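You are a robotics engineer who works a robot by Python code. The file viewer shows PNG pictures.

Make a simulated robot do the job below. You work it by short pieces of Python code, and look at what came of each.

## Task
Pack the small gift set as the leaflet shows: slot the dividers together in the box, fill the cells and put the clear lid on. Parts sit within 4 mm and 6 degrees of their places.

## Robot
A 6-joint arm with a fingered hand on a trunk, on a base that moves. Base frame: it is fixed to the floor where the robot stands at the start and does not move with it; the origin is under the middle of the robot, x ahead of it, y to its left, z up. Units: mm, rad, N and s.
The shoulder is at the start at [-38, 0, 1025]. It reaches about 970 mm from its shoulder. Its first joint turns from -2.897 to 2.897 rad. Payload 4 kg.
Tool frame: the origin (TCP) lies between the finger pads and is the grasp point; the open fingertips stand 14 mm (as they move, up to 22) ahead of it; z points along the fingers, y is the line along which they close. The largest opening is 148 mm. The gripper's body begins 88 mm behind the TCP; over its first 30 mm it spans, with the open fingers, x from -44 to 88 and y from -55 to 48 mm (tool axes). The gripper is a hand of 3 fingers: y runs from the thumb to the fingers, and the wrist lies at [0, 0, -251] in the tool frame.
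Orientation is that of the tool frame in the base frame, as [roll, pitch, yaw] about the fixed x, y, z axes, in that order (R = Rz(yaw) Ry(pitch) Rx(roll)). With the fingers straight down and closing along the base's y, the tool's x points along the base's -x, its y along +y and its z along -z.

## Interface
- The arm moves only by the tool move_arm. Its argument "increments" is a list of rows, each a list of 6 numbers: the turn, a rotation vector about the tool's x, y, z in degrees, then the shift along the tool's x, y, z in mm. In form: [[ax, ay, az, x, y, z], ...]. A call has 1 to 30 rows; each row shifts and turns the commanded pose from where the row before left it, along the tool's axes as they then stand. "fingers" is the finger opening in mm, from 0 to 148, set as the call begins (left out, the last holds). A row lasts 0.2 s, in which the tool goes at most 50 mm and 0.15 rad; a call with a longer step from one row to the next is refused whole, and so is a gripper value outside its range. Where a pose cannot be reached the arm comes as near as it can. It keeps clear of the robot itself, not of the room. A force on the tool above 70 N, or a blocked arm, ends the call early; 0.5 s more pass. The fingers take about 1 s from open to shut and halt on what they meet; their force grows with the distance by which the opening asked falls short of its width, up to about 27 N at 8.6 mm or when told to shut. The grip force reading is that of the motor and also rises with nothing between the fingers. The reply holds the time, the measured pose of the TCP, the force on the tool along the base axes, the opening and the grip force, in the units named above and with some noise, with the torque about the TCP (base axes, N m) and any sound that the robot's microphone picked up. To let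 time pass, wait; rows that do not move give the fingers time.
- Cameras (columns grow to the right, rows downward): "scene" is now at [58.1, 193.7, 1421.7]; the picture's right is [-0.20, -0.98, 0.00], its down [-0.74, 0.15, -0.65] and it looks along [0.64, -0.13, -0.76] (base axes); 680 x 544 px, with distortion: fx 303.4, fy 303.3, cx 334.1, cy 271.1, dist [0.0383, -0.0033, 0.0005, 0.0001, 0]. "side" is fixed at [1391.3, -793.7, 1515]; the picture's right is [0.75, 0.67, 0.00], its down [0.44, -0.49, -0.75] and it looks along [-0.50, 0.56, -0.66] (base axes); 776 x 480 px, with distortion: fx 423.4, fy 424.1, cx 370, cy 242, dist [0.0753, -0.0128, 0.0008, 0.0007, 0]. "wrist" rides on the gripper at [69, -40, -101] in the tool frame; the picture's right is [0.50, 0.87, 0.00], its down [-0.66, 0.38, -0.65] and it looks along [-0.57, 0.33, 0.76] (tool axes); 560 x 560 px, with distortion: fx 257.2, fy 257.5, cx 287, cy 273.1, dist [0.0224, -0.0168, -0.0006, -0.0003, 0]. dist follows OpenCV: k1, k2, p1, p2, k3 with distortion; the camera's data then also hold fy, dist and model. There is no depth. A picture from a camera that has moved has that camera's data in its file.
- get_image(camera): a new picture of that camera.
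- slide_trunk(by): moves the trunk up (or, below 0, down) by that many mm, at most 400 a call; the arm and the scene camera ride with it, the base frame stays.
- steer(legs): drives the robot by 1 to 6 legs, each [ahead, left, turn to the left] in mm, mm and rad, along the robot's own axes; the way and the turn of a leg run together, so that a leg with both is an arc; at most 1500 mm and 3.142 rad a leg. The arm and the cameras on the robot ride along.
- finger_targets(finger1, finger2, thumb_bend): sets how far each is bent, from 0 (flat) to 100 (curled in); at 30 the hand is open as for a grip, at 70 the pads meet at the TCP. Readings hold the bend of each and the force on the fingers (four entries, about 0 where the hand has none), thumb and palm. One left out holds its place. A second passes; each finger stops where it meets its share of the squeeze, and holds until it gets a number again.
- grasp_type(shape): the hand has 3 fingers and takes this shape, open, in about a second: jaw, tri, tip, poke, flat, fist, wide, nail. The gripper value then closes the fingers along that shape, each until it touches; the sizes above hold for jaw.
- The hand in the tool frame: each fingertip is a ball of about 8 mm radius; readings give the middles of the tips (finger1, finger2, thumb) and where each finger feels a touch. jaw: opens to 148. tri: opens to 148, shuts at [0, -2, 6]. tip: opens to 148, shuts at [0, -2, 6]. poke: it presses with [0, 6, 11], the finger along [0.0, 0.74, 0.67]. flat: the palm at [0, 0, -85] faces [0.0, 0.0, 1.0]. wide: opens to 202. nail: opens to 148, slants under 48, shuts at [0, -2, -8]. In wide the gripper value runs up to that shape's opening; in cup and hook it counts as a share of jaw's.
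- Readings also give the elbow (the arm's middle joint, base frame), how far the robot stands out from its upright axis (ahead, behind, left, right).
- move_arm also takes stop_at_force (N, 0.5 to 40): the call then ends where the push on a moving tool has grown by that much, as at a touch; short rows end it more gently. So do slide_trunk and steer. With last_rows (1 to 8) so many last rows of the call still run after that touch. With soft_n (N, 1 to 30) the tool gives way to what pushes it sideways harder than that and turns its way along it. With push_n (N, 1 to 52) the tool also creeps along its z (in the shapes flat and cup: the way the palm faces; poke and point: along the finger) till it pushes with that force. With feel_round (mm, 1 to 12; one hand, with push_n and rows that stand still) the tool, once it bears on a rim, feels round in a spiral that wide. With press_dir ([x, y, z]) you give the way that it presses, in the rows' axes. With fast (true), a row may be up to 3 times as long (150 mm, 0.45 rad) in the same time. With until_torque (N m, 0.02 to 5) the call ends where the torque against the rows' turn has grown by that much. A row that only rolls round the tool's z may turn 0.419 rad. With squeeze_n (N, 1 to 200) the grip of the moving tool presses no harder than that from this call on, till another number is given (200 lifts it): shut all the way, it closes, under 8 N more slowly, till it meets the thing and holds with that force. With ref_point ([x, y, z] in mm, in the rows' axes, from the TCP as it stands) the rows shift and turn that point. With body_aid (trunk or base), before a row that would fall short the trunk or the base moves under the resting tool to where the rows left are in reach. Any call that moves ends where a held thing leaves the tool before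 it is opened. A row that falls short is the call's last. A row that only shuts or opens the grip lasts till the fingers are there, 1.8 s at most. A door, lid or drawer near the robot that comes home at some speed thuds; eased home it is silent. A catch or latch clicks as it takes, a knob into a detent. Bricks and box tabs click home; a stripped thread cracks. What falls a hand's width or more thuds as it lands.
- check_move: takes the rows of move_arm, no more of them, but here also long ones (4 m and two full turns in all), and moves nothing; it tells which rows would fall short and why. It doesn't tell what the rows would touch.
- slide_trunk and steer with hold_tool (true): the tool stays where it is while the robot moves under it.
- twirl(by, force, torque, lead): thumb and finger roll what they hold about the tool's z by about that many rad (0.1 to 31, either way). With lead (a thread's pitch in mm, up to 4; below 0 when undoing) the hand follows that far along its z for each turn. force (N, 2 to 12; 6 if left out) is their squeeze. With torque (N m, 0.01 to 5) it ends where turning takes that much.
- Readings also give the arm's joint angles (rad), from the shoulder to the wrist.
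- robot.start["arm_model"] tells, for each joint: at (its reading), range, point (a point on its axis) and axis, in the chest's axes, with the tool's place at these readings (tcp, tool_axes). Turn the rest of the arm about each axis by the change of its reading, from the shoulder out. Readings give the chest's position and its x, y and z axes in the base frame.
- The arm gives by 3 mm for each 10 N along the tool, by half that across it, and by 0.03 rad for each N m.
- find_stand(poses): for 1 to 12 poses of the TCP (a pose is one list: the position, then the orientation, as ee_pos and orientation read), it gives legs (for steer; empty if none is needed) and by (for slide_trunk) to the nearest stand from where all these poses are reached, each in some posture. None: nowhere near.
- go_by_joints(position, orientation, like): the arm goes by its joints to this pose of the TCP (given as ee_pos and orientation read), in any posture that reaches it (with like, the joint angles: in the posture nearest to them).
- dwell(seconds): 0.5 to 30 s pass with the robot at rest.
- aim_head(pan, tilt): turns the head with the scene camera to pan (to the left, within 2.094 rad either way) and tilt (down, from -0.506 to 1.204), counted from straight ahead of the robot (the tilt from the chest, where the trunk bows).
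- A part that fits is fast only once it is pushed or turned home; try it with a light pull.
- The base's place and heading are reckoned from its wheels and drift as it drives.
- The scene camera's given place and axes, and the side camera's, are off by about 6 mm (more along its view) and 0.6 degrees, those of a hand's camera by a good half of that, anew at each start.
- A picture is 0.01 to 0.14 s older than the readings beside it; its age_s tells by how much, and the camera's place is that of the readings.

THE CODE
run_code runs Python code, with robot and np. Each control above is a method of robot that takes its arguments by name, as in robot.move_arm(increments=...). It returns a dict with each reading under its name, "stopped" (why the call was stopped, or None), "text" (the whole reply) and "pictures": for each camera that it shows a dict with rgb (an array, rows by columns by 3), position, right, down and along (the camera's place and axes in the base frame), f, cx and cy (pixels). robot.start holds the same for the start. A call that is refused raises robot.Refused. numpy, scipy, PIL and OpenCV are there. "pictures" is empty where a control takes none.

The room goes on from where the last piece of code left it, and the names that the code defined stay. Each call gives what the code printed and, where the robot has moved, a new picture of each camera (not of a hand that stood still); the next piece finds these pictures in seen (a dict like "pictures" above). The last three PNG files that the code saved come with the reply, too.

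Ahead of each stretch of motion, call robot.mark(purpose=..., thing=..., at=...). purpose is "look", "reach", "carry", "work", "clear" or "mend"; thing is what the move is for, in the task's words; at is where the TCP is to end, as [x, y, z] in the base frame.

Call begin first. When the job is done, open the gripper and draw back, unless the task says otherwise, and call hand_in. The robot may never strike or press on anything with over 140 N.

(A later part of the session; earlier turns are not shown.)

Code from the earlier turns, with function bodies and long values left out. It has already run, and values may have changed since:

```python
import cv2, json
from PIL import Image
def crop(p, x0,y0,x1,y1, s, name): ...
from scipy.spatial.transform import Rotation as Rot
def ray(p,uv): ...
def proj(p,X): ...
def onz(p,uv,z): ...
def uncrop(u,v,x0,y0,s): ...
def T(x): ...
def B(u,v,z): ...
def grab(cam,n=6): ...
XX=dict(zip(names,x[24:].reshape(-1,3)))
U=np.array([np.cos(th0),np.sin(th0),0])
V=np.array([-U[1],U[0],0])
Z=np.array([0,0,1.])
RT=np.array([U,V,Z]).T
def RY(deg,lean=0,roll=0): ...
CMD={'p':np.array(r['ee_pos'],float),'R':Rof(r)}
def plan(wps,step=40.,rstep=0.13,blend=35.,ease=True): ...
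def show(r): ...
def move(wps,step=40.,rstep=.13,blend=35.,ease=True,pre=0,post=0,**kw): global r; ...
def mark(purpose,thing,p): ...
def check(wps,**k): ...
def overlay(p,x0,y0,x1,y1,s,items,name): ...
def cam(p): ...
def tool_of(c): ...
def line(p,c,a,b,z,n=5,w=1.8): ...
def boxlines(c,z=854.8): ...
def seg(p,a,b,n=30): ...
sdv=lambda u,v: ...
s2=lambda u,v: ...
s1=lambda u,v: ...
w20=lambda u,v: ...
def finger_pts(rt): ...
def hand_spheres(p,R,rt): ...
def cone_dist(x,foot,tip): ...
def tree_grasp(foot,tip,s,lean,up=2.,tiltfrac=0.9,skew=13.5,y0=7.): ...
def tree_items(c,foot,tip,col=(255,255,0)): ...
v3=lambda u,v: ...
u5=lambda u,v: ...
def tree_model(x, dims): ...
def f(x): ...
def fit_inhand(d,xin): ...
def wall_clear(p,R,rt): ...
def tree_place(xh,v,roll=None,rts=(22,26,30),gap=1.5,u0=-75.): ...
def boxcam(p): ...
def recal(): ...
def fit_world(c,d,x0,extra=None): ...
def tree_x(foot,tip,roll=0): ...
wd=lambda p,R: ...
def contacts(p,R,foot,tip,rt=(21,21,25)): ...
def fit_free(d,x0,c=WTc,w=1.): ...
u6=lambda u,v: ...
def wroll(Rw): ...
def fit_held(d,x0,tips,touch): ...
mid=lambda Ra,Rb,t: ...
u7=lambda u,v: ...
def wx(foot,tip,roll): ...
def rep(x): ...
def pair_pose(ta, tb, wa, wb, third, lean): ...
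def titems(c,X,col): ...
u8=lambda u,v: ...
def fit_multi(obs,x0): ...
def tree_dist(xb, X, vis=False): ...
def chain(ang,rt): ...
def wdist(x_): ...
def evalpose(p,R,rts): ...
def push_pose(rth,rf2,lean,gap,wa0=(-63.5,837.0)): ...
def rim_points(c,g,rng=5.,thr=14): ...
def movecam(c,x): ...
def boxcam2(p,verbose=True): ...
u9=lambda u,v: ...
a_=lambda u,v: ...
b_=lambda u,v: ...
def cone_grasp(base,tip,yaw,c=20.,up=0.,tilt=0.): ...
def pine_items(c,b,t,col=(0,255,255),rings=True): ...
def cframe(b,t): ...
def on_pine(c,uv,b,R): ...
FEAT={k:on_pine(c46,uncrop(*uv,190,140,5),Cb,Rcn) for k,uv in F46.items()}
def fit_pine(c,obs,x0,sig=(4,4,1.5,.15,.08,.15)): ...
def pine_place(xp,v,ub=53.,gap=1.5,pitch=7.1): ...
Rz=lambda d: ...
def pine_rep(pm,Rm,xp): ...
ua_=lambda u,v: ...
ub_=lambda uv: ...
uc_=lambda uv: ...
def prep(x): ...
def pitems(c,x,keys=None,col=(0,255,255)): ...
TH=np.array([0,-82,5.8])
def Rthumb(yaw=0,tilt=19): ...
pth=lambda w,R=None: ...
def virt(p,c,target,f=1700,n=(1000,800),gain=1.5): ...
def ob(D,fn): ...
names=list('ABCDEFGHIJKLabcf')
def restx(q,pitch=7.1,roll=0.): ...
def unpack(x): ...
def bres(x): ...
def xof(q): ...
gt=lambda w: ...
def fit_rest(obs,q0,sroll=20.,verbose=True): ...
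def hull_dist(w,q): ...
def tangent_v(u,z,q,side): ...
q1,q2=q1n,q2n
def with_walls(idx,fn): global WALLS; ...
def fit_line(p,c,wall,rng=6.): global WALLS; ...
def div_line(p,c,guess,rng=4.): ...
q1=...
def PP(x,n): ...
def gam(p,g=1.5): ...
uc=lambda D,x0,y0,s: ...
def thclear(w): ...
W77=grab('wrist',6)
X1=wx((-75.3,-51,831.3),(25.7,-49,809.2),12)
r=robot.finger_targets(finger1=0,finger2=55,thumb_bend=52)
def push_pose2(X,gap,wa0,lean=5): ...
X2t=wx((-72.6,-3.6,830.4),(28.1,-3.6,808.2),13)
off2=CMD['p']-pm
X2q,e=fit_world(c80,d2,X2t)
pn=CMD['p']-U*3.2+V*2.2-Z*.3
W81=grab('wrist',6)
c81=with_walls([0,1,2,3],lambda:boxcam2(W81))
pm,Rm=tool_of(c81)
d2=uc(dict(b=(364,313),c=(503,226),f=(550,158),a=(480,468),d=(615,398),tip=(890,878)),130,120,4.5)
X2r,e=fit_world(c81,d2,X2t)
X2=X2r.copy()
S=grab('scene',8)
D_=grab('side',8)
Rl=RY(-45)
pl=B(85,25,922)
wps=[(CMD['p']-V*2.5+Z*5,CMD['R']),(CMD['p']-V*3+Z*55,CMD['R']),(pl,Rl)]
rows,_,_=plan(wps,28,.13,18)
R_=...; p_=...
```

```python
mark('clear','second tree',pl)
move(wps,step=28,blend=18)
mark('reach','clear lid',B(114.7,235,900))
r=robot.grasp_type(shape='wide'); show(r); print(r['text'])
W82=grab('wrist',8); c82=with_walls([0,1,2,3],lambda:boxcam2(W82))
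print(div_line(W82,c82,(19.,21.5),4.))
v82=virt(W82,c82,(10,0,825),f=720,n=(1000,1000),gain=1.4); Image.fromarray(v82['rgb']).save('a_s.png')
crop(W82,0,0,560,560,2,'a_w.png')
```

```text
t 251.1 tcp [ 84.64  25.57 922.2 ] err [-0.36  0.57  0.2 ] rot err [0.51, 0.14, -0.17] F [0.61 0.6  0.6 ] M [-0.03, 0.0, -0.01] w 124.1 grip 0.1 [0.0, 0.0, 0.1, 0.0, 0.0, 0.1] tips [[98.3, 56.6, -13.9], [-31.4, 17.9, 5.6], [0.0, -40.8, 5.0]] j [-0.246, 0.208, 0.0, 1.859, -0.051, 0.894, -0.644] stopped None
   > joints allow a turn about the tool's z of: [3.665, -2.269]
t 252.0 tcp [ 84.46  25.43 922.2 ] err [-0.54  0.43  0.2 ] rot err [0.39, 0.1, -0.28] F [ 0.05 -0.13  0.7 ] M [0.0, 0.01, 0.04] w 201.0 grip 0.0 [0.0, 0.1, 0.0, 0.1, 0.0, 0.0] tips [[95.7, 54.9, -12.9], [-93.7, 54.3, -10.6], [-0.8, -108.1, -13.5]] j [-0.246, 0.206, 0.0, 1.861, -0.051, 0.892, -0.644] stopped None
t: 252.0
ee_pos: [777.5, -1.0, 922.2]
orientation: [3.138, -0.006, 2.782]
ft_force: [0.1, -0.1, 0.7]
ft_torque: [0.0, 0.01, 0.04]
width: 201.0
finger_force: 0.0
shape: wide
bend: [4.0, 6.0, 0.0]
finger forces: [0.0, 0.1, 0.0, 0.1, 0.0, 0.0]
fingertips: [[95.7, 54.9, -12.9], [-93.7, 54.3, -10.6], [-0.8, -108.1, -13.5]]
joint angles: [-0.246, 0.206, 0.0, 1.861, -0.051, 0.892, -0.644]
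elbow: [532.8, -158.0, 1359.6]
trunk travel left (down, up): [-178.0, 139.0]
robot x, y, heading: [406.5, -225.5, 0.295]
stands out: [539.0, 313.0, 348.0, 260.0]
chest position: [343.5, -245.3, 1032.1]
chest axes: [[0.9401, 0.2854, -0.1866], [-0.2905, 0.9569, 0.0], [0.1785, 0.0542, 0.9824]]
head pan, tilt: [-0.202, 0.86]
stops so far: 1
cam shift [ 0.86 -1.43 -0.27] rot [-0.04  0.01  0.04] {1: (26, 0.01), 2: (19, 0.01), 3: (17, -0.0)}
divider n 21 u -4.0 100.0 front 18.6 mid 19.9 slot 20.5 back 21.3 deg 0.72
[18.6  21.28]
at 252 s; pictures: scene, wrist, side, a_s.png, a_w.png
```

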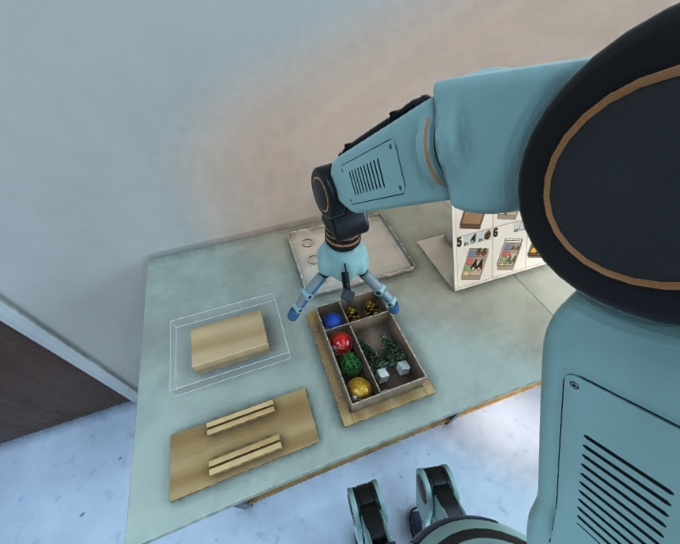

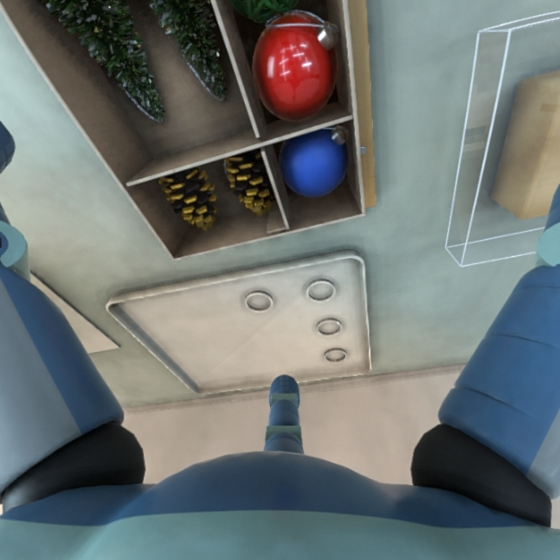

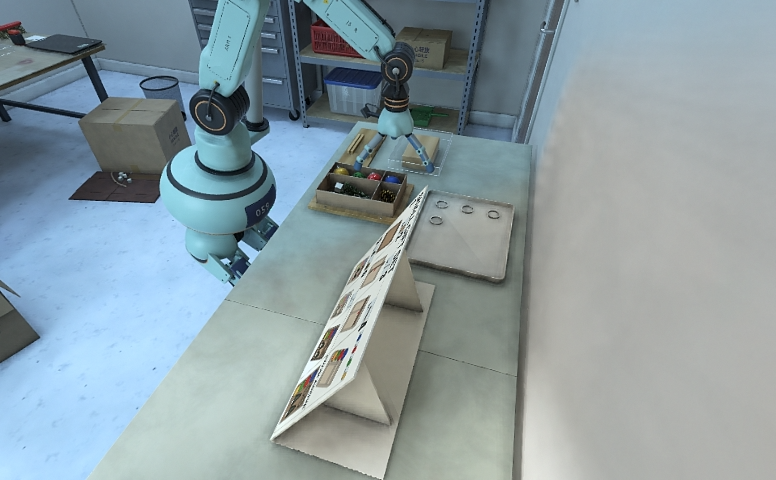

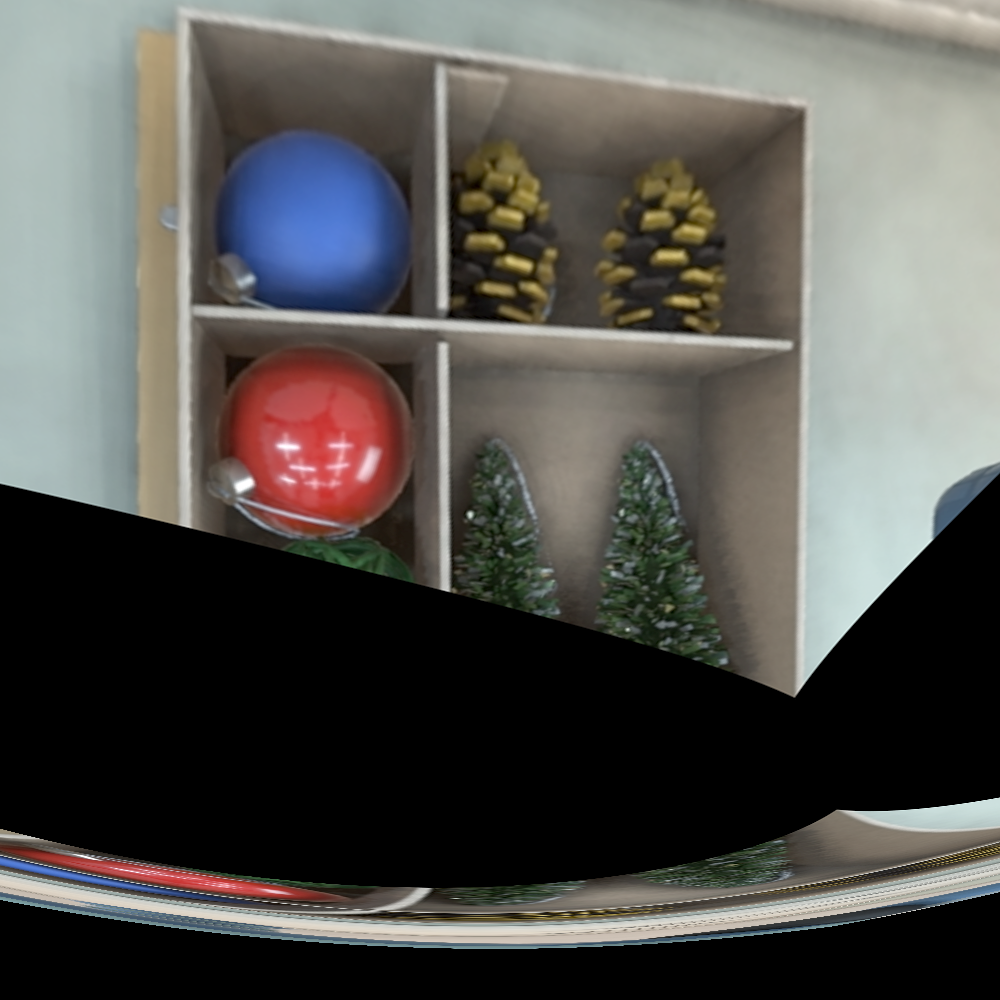

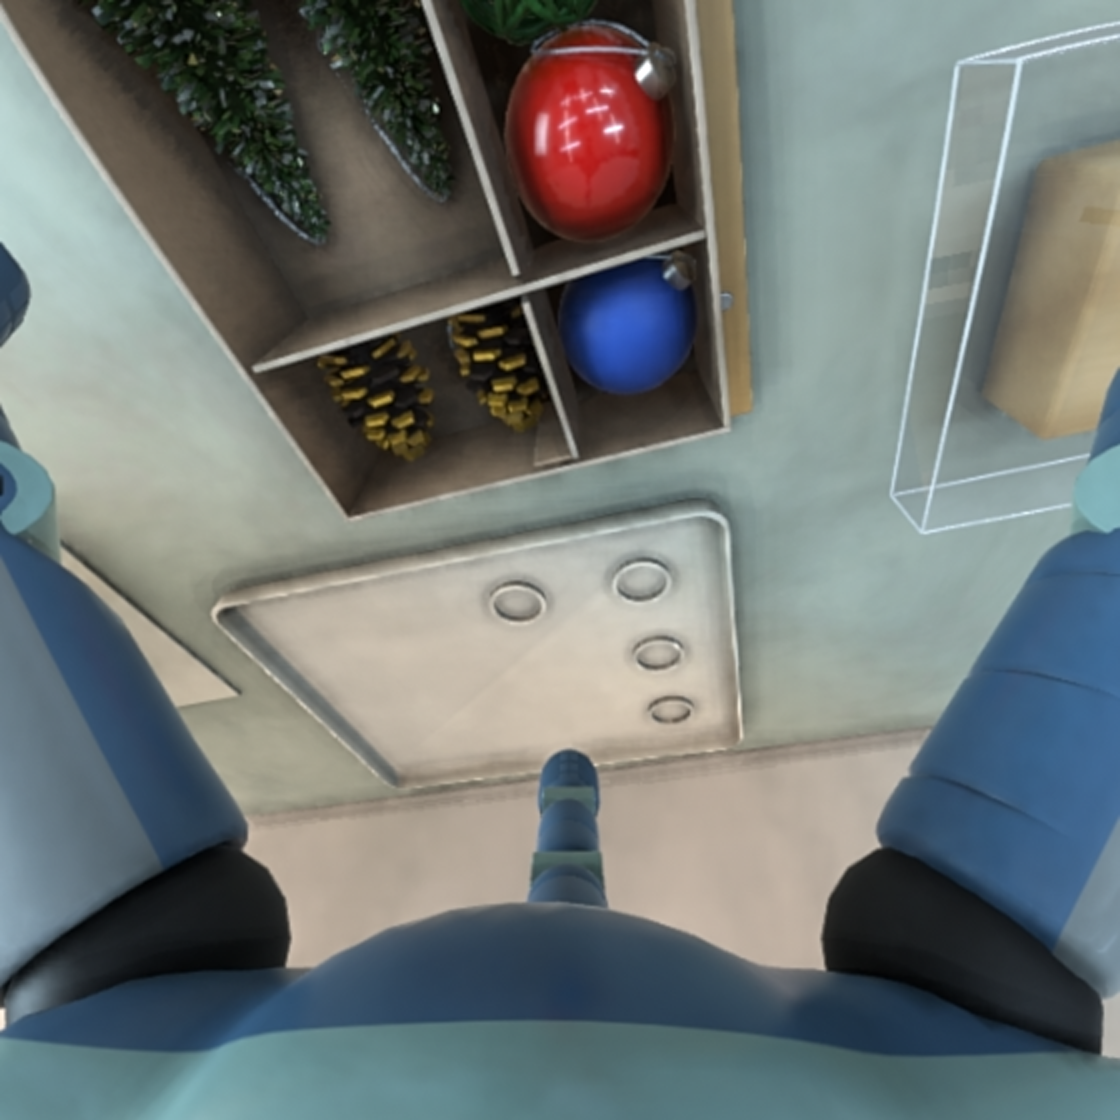

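```python
print(q1,q2); print(names if 'names' in globals() else None); print(FEAT.keys())
v=virt(W82,c82,(75,-20,825),f=1500,n=(1100,800),gain=1.6)
it=[]
for q in (q1,q2):
    try: it+=pitems(v,xof(q),list(FEAT.keys()))
    except Exception as e: print(e)
it+=titems(v,X2,(255,0,0))+titems(v,X1,(255,255,0))
overlay(v,0,0,1100,800,1,it,'a_w.png'); Image.fromarray(v['rgb']).save('a_s.png')
for nm,uv in dict(t2=(445,201),t1=(323,243)).items(): print(nm,T(onz(c82,np.array(uncrop(*uv,0,0,2)),808.5)))
Q=fit_line(W82,c82,((50.5,73),(50.5,-72),853.3),5.); print(np.round(Q[::3,:2],1).tolist())
```

```text
[ 53.4   -0.09 822.99  -6.11   1.     0.04] [ 53.37 -49.93 822.94  -4.39   0.01  -0.  ]
['A', 'B', 'C', 'D', 'E', 'F', 'G', 'H', 'I', 'J', 'K', 'L', 'a', 'b', 'c', 'f']
dict_keys(['A', 'B', 'C', 'D', 'E', 'F', 'G', 'H', 'I', 'J', 'K', 'L', 'a', 'b', 'c', 'd', 'e', 'f', 'g', 'h', 'i', 'j', 'k', 'l'])
t2 [ 28.18  -1.99 808.5 ]
t1 [ 28.27 -48.81 808.5 ]
[[51.0, 66.3], [51.0, 56.1], [50.9, 46.0], [51.0, 35.9], [51.0, 25.8], [50.9, 15.7], [50.8, 5.6], [50.8, -4.6], [50.8, -14.7], [50.7, -24.8], [50.8, -34.9], [50.7, -45.0], [50.7, -55.1], [50.8, -65.3]]
at 252 s; pictures: a_w.png, a_s.png
```

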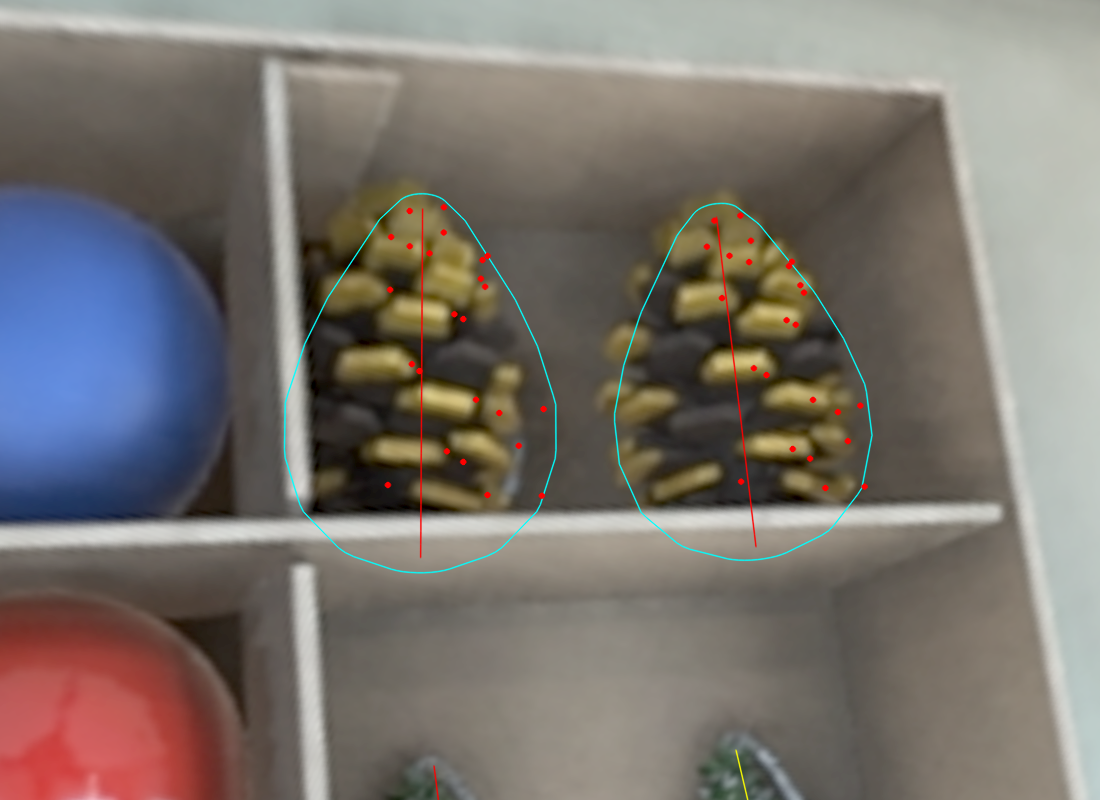

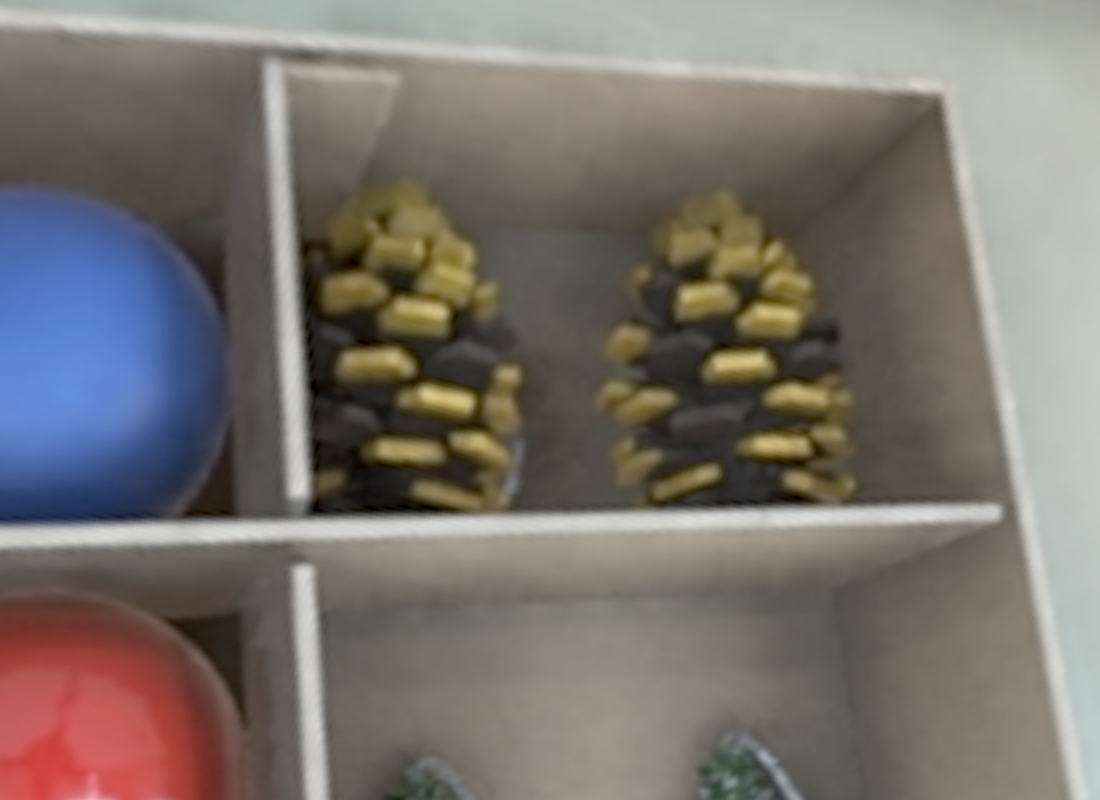

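```python
v=virt(W82,c82,(78,-24,830),f=2400,n=(1200,750),gain=1.7)
im=v['rgb'].copy()
for q in (q1,q2):
    x_=xof(q); R_=Rot.from_rotvec(x_[3:]).as_matrix()
    for k in names:
        uv=proj(v,x_[:3]+R_@FEAT[k])[0]; cv2.circle(im,tuple(np.round(uv).astype(int).tolist()),3,(255,0,0),-1); cv2.putText(im,k,tuple((np.round(uv).astype(int)+4).tolist()),0,.7,(0,255,255),2)
Image.fromarray(im).save('a_w.png'); Image.fromarray(v['rgb']).save('a_s.png')
print({k:FEAT[k].round(1).tolist() for k in FEAT}); print(T(c82['position']))
```

```text
{'A': [54.4, -2.5, 3.5], 'B': [51.6, 3.1, 5.5], 'C': [46.9, -1.3, 8.1], 'D': [44.6, 6.5, 8.7], 'E': [42.6, -6.8, 8.9], 'F': [40.2, 1.8, 12.7], 'G': [35.8, -4.9, 14.9], 'H': [32.8, 7.5, 13.9], 'I': [28.2, -0.5, 17.4], 'J': [20.8, 4.9, 15.9], 'K': [16.6, -3.7, 15.9], 'L': [9.2, -0.0, 14.9], 'a': [5.2, -6.4, 11.0], 'b': [12.4, -10.7, 11.9], 'c': [7.6, -15.3, 6.8], 'd': [7.4, -1.9, 16.1], 'e': [14.1, -6.4, 17.7], 'f': [19.5, -15.1, 9.4], 'g': [27.3, -1.6, 17.9], 'h': [34.9, -5.7, 14.4], 'i': [18.4, 4.5, 18.7], 'j': [5.0, 7.1, 12.1], 'k': [41.5, 4.4, 11.7], 'l': [43.9, -7.8, 8.2]}
[  14.44   46.06 1018.05]
at 252 s; pictures: a_w.png, a_s.png
```

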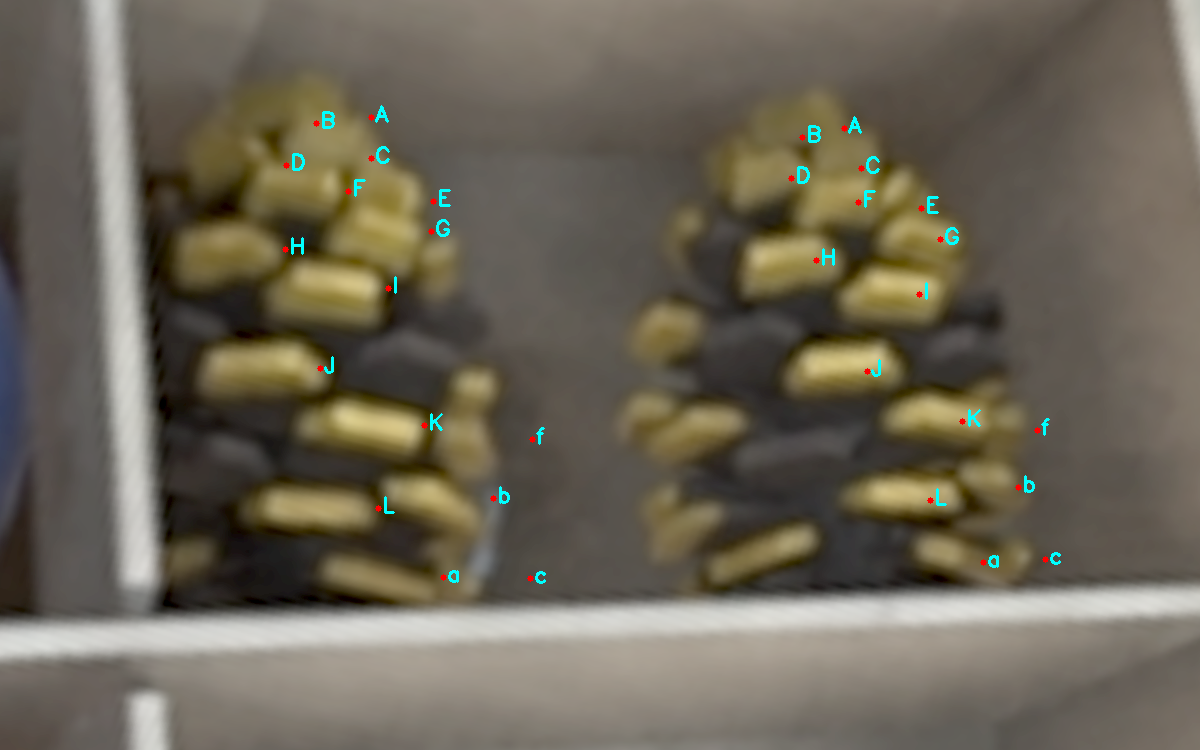

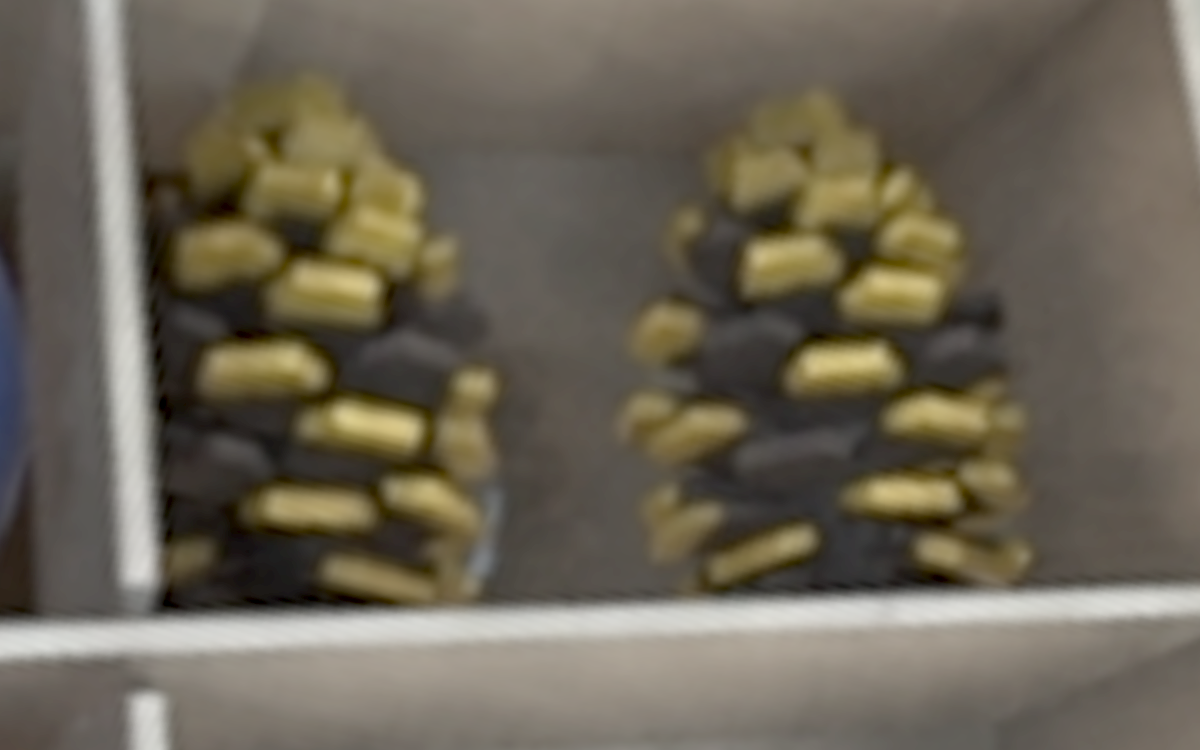

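```python
D1=dict(C=(328,143),F=(296,190),E=(386,190),G=(374,239),H=(227,255),I=(324,293),J=(263,367),K=(361,426),L=(309,509),a=(378,580),b=(432,503),f=(466,440),D=(222,158))
D2=dict(C=(845,155),D=(767,178),F=(838,201),G=(920,238),H=(791,264),I=(892,294),J=(843,367),K=(937,417),L=(901,495),a=(955,556),b=(990,484),E=(900,193))
vs=v
q1n=fit_rest([(v,D1,3.)],q1); q2n=fit_rest([(v,D2,3.)],q2)
q1z=fit_rest([(v,D1,3.)],q1,sroll=1.5); q2z=fit_rest([(v,D2,3.)],q2,sroll=1.5)
# silhouette check
for nm,uv in dict(c1right=(497,440),c2left=(620,415),c2right=(1027,425)).items():
    d=np.ravel(ray(v,np.array(uv,float))[1] if isinstance(ray(v,np.array(uv,float)),tuple) else ray(v,np.array(uv,float))); print(nm,T(onz(v,np.array(uv,float),821)),'slope',(RT.T@d)[1]/(RT.T@d)[2])
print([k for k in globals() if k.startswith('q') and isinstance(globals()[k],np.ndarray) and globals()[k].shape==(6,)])
for k in globals().copy():
    if k.startswith('q') and isinstance(globals()[k],np.ndarray) and globals()[k].shape==(6,): print(k,globals()[k])
```

```text
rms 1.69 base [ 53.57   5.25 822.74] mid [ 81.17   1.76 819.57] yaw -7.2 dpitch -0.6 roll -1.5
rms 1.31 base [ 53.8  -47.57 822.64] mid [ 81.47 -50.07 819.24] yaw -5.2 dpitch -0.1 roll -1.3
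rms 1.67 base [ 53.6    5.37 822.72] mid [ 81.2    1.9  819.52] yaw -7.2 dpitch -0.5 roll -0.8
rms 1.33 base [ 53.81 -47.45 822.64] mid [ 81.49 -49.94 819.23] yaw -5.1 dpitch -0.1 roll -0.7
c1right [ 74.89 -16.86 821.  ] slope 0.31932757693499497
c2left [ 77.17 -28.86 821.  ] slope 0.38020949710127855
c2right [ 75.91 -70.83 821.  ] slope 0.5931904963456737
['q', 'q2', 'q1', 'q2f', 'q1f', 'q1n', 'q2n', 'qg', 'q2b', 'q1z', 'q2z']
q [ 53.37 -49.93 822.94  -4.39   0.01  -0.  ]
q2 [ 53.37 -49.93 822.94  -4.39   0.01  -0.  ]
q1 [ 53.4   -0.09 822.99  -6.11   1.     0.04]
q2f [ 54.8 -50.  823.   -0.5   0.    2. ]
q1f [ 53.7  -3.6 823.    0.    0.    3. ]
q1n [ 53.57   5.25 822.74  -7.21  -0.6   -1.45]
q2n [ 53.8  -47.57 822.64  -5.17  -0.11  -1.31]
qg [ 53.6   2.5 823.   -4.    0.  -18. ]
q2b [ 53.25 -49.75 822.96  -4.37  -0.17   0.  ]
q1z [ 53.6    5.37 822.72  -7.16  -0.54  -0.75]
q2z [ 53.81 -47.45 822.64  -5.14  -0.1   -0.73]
at 252 s; pictures: none, as the robot has not moved
```

```python
ims=[]; CC={}
for n in list(range(48,51))+list(range(54,76))+[82]:
    k='W%d'%n; p=globals()[k]
    try: c=with_walls([0,1,2,3],lambda:boxcam2(p,False))
    except Exception as e: c=cam(p)
    CC[k]=c; pm_,Rm_=tool_of(c)
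    v=virt(p,c,(80,-12,828),f=3.4*np.linalg.norm(B(80,-12,828)-c['position']),n=(400,300),gain=1.6); im=v['rgb'].copy()
    for kind,uv,col in pine_items(v,B(53.7,-3.6,823),B(109.3,-3.6,816.1),(0,255,255)): cv2.polylines(im,[np.round(uv).astype(np.int32)],False,col,1,cv2.LINE_AA)
    cv2.putText(im,k+' '+str(T(pm_+Rm_@TH).round().astype(int).tolist()),(5,292),0,.6,(255,255,0),2); ims.append(im)
def sheet(ims,nc,name):
    ims=list(ims)
    while len(ims)%nc: ims.append(np.zeros_like(ims[0]))
    Image.fromarray(np.vstack([np.hstack(ims[i:i+nc]) for i in range(0,len(ims),nc)])).save(name)
sheet(ims[:12],4,'a_w.png'); sheet(ims[12:],4,'a_s.png')
```

```text
at 252 s; pictures: a_w.png, a_s.png
```

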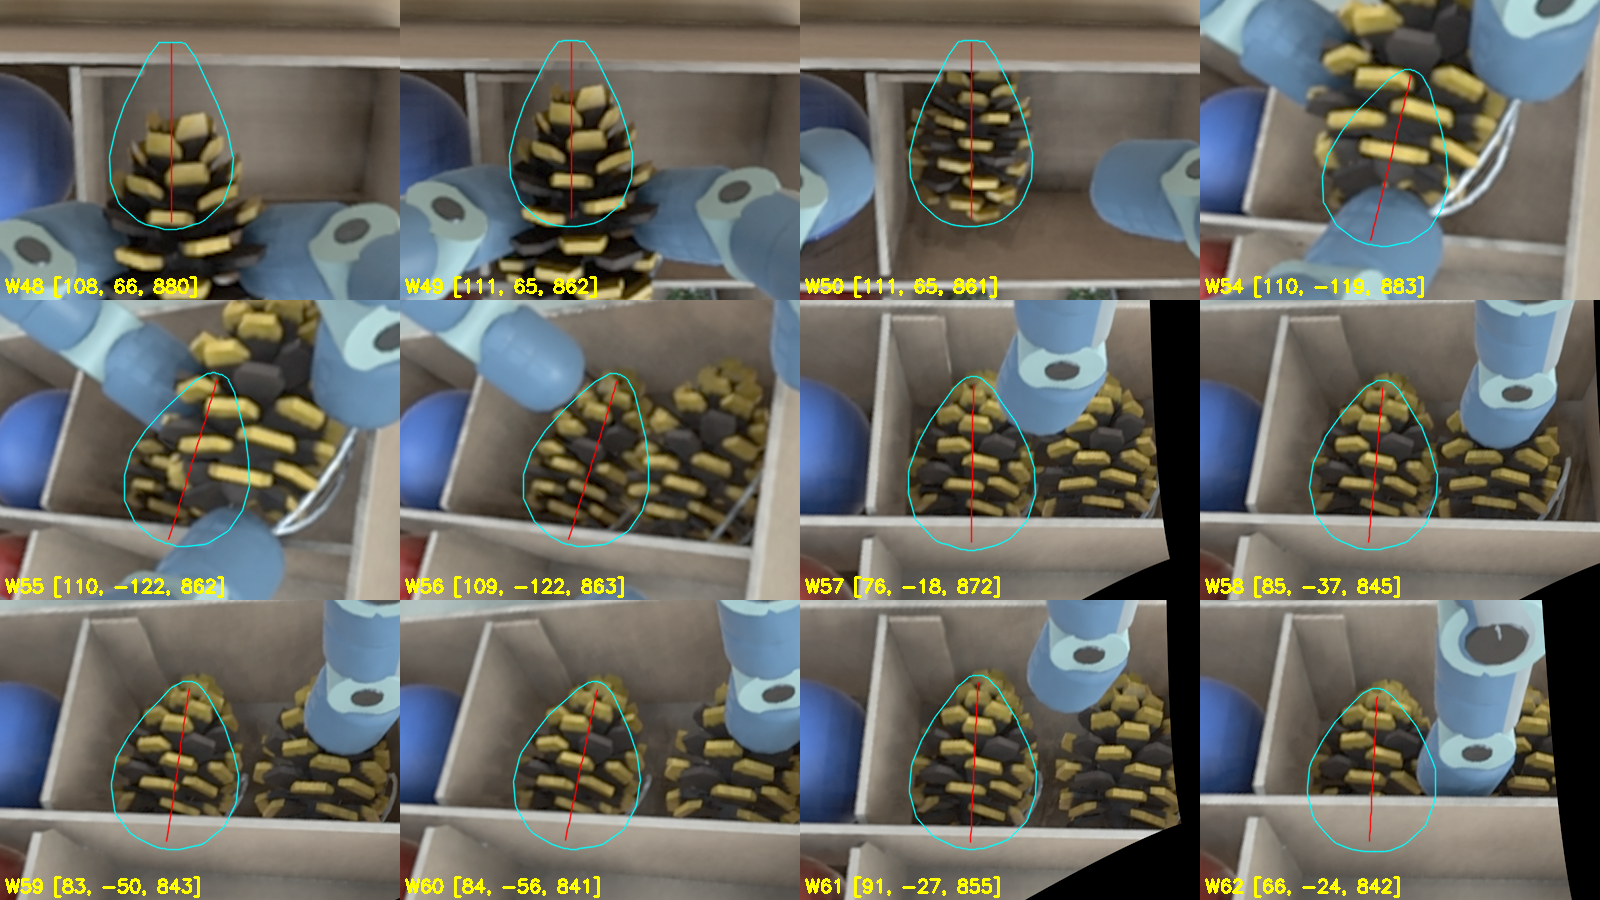

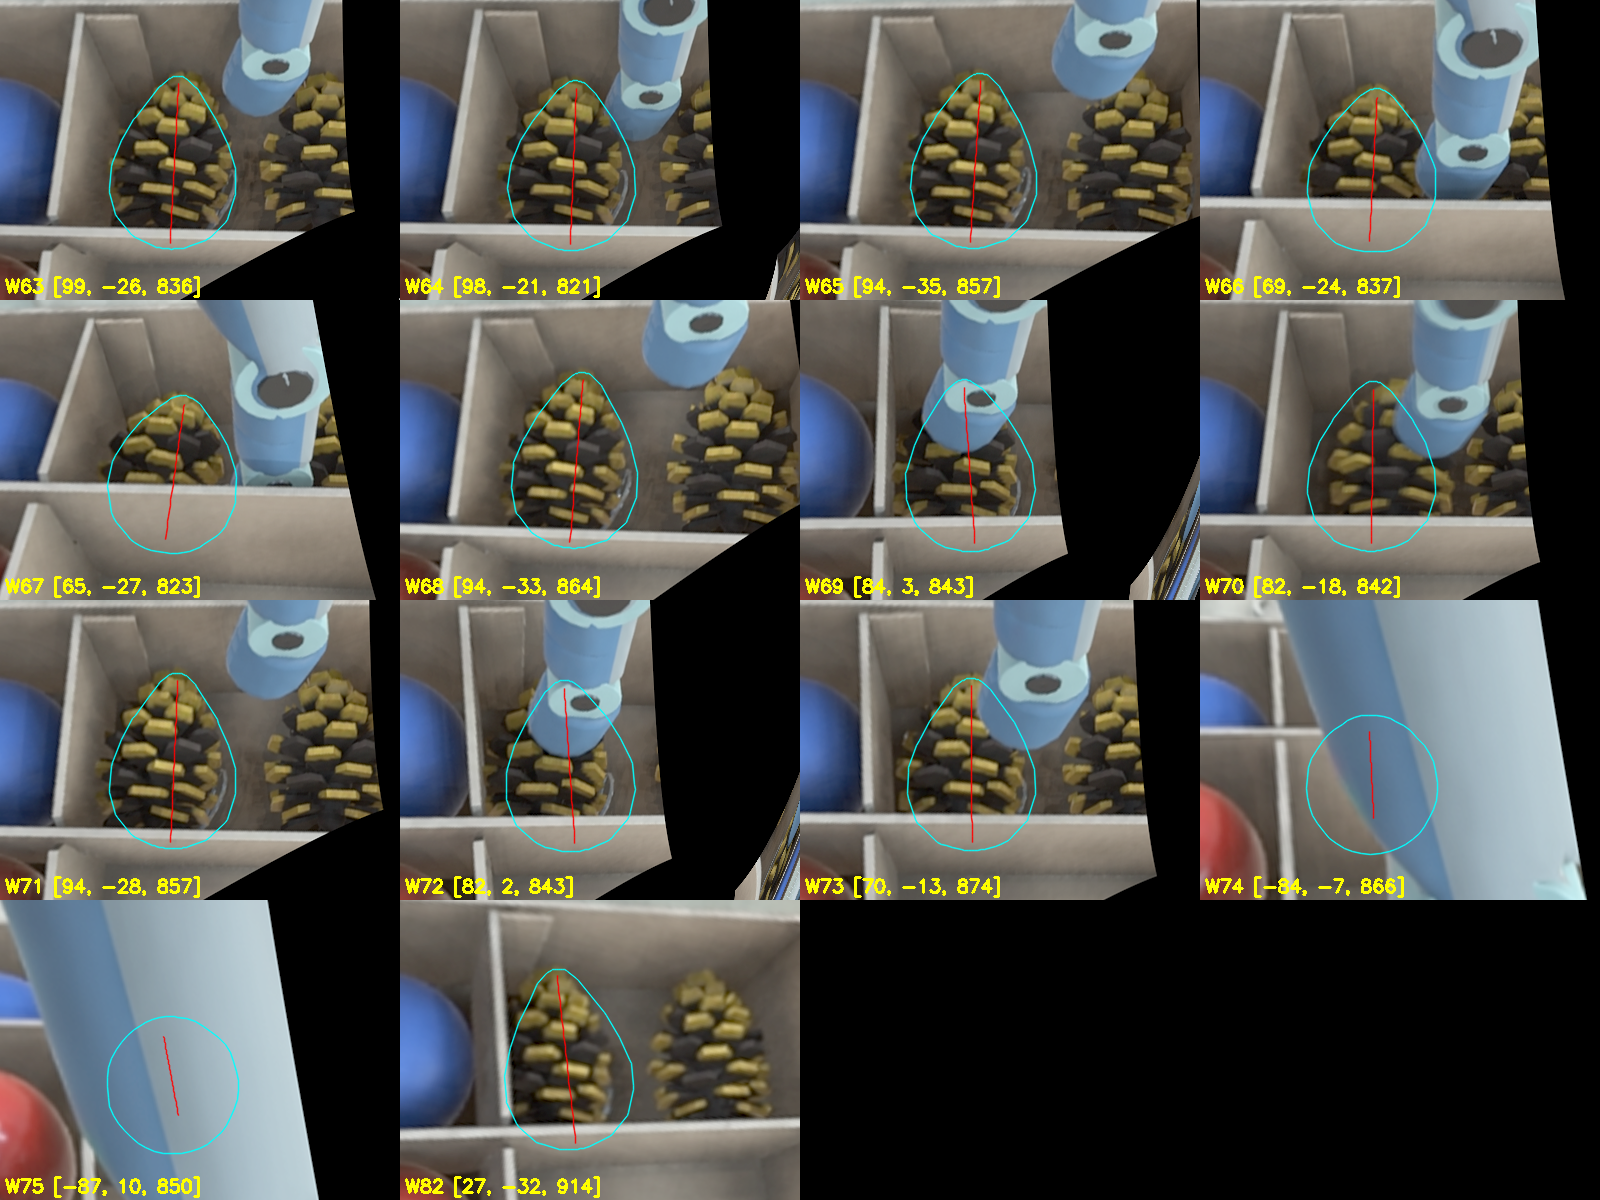

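```python
def vv(k,tg=(80,-24,830),sc=7.5,n=(800,520),gain=1.6):
    p=globals()[k]; c=CC[k]; v=virt(p,c,tg,f=sc*np.linalg.norm(B(*tg)-c['position']),n=n,gain=gain); im=v['rgb'].copy(); cv2.putText(im,k,(5,n[1]-8),0,.8,(255,255,0),2); return v,im
VV={k:vv(k) for k in ['W57','W58','W59','W60','W61','W63','W64','W65','W68','W69','W70','W71']}
sheet([VV[k][1] for k in ['W57','W59','W60','W61']],2,'a_w.png'); sheet([VV[k][1] for k in ['W63','W64','W65','W68']],2,'a_s.png'); sheet([VV[k][1] for k in ['W69','W70','W71']]+[vv('W73')[1]],2,'a_d.png')
```

```text
at 252 s; pictures: a_w.png, a_s.png, a_d.png
```

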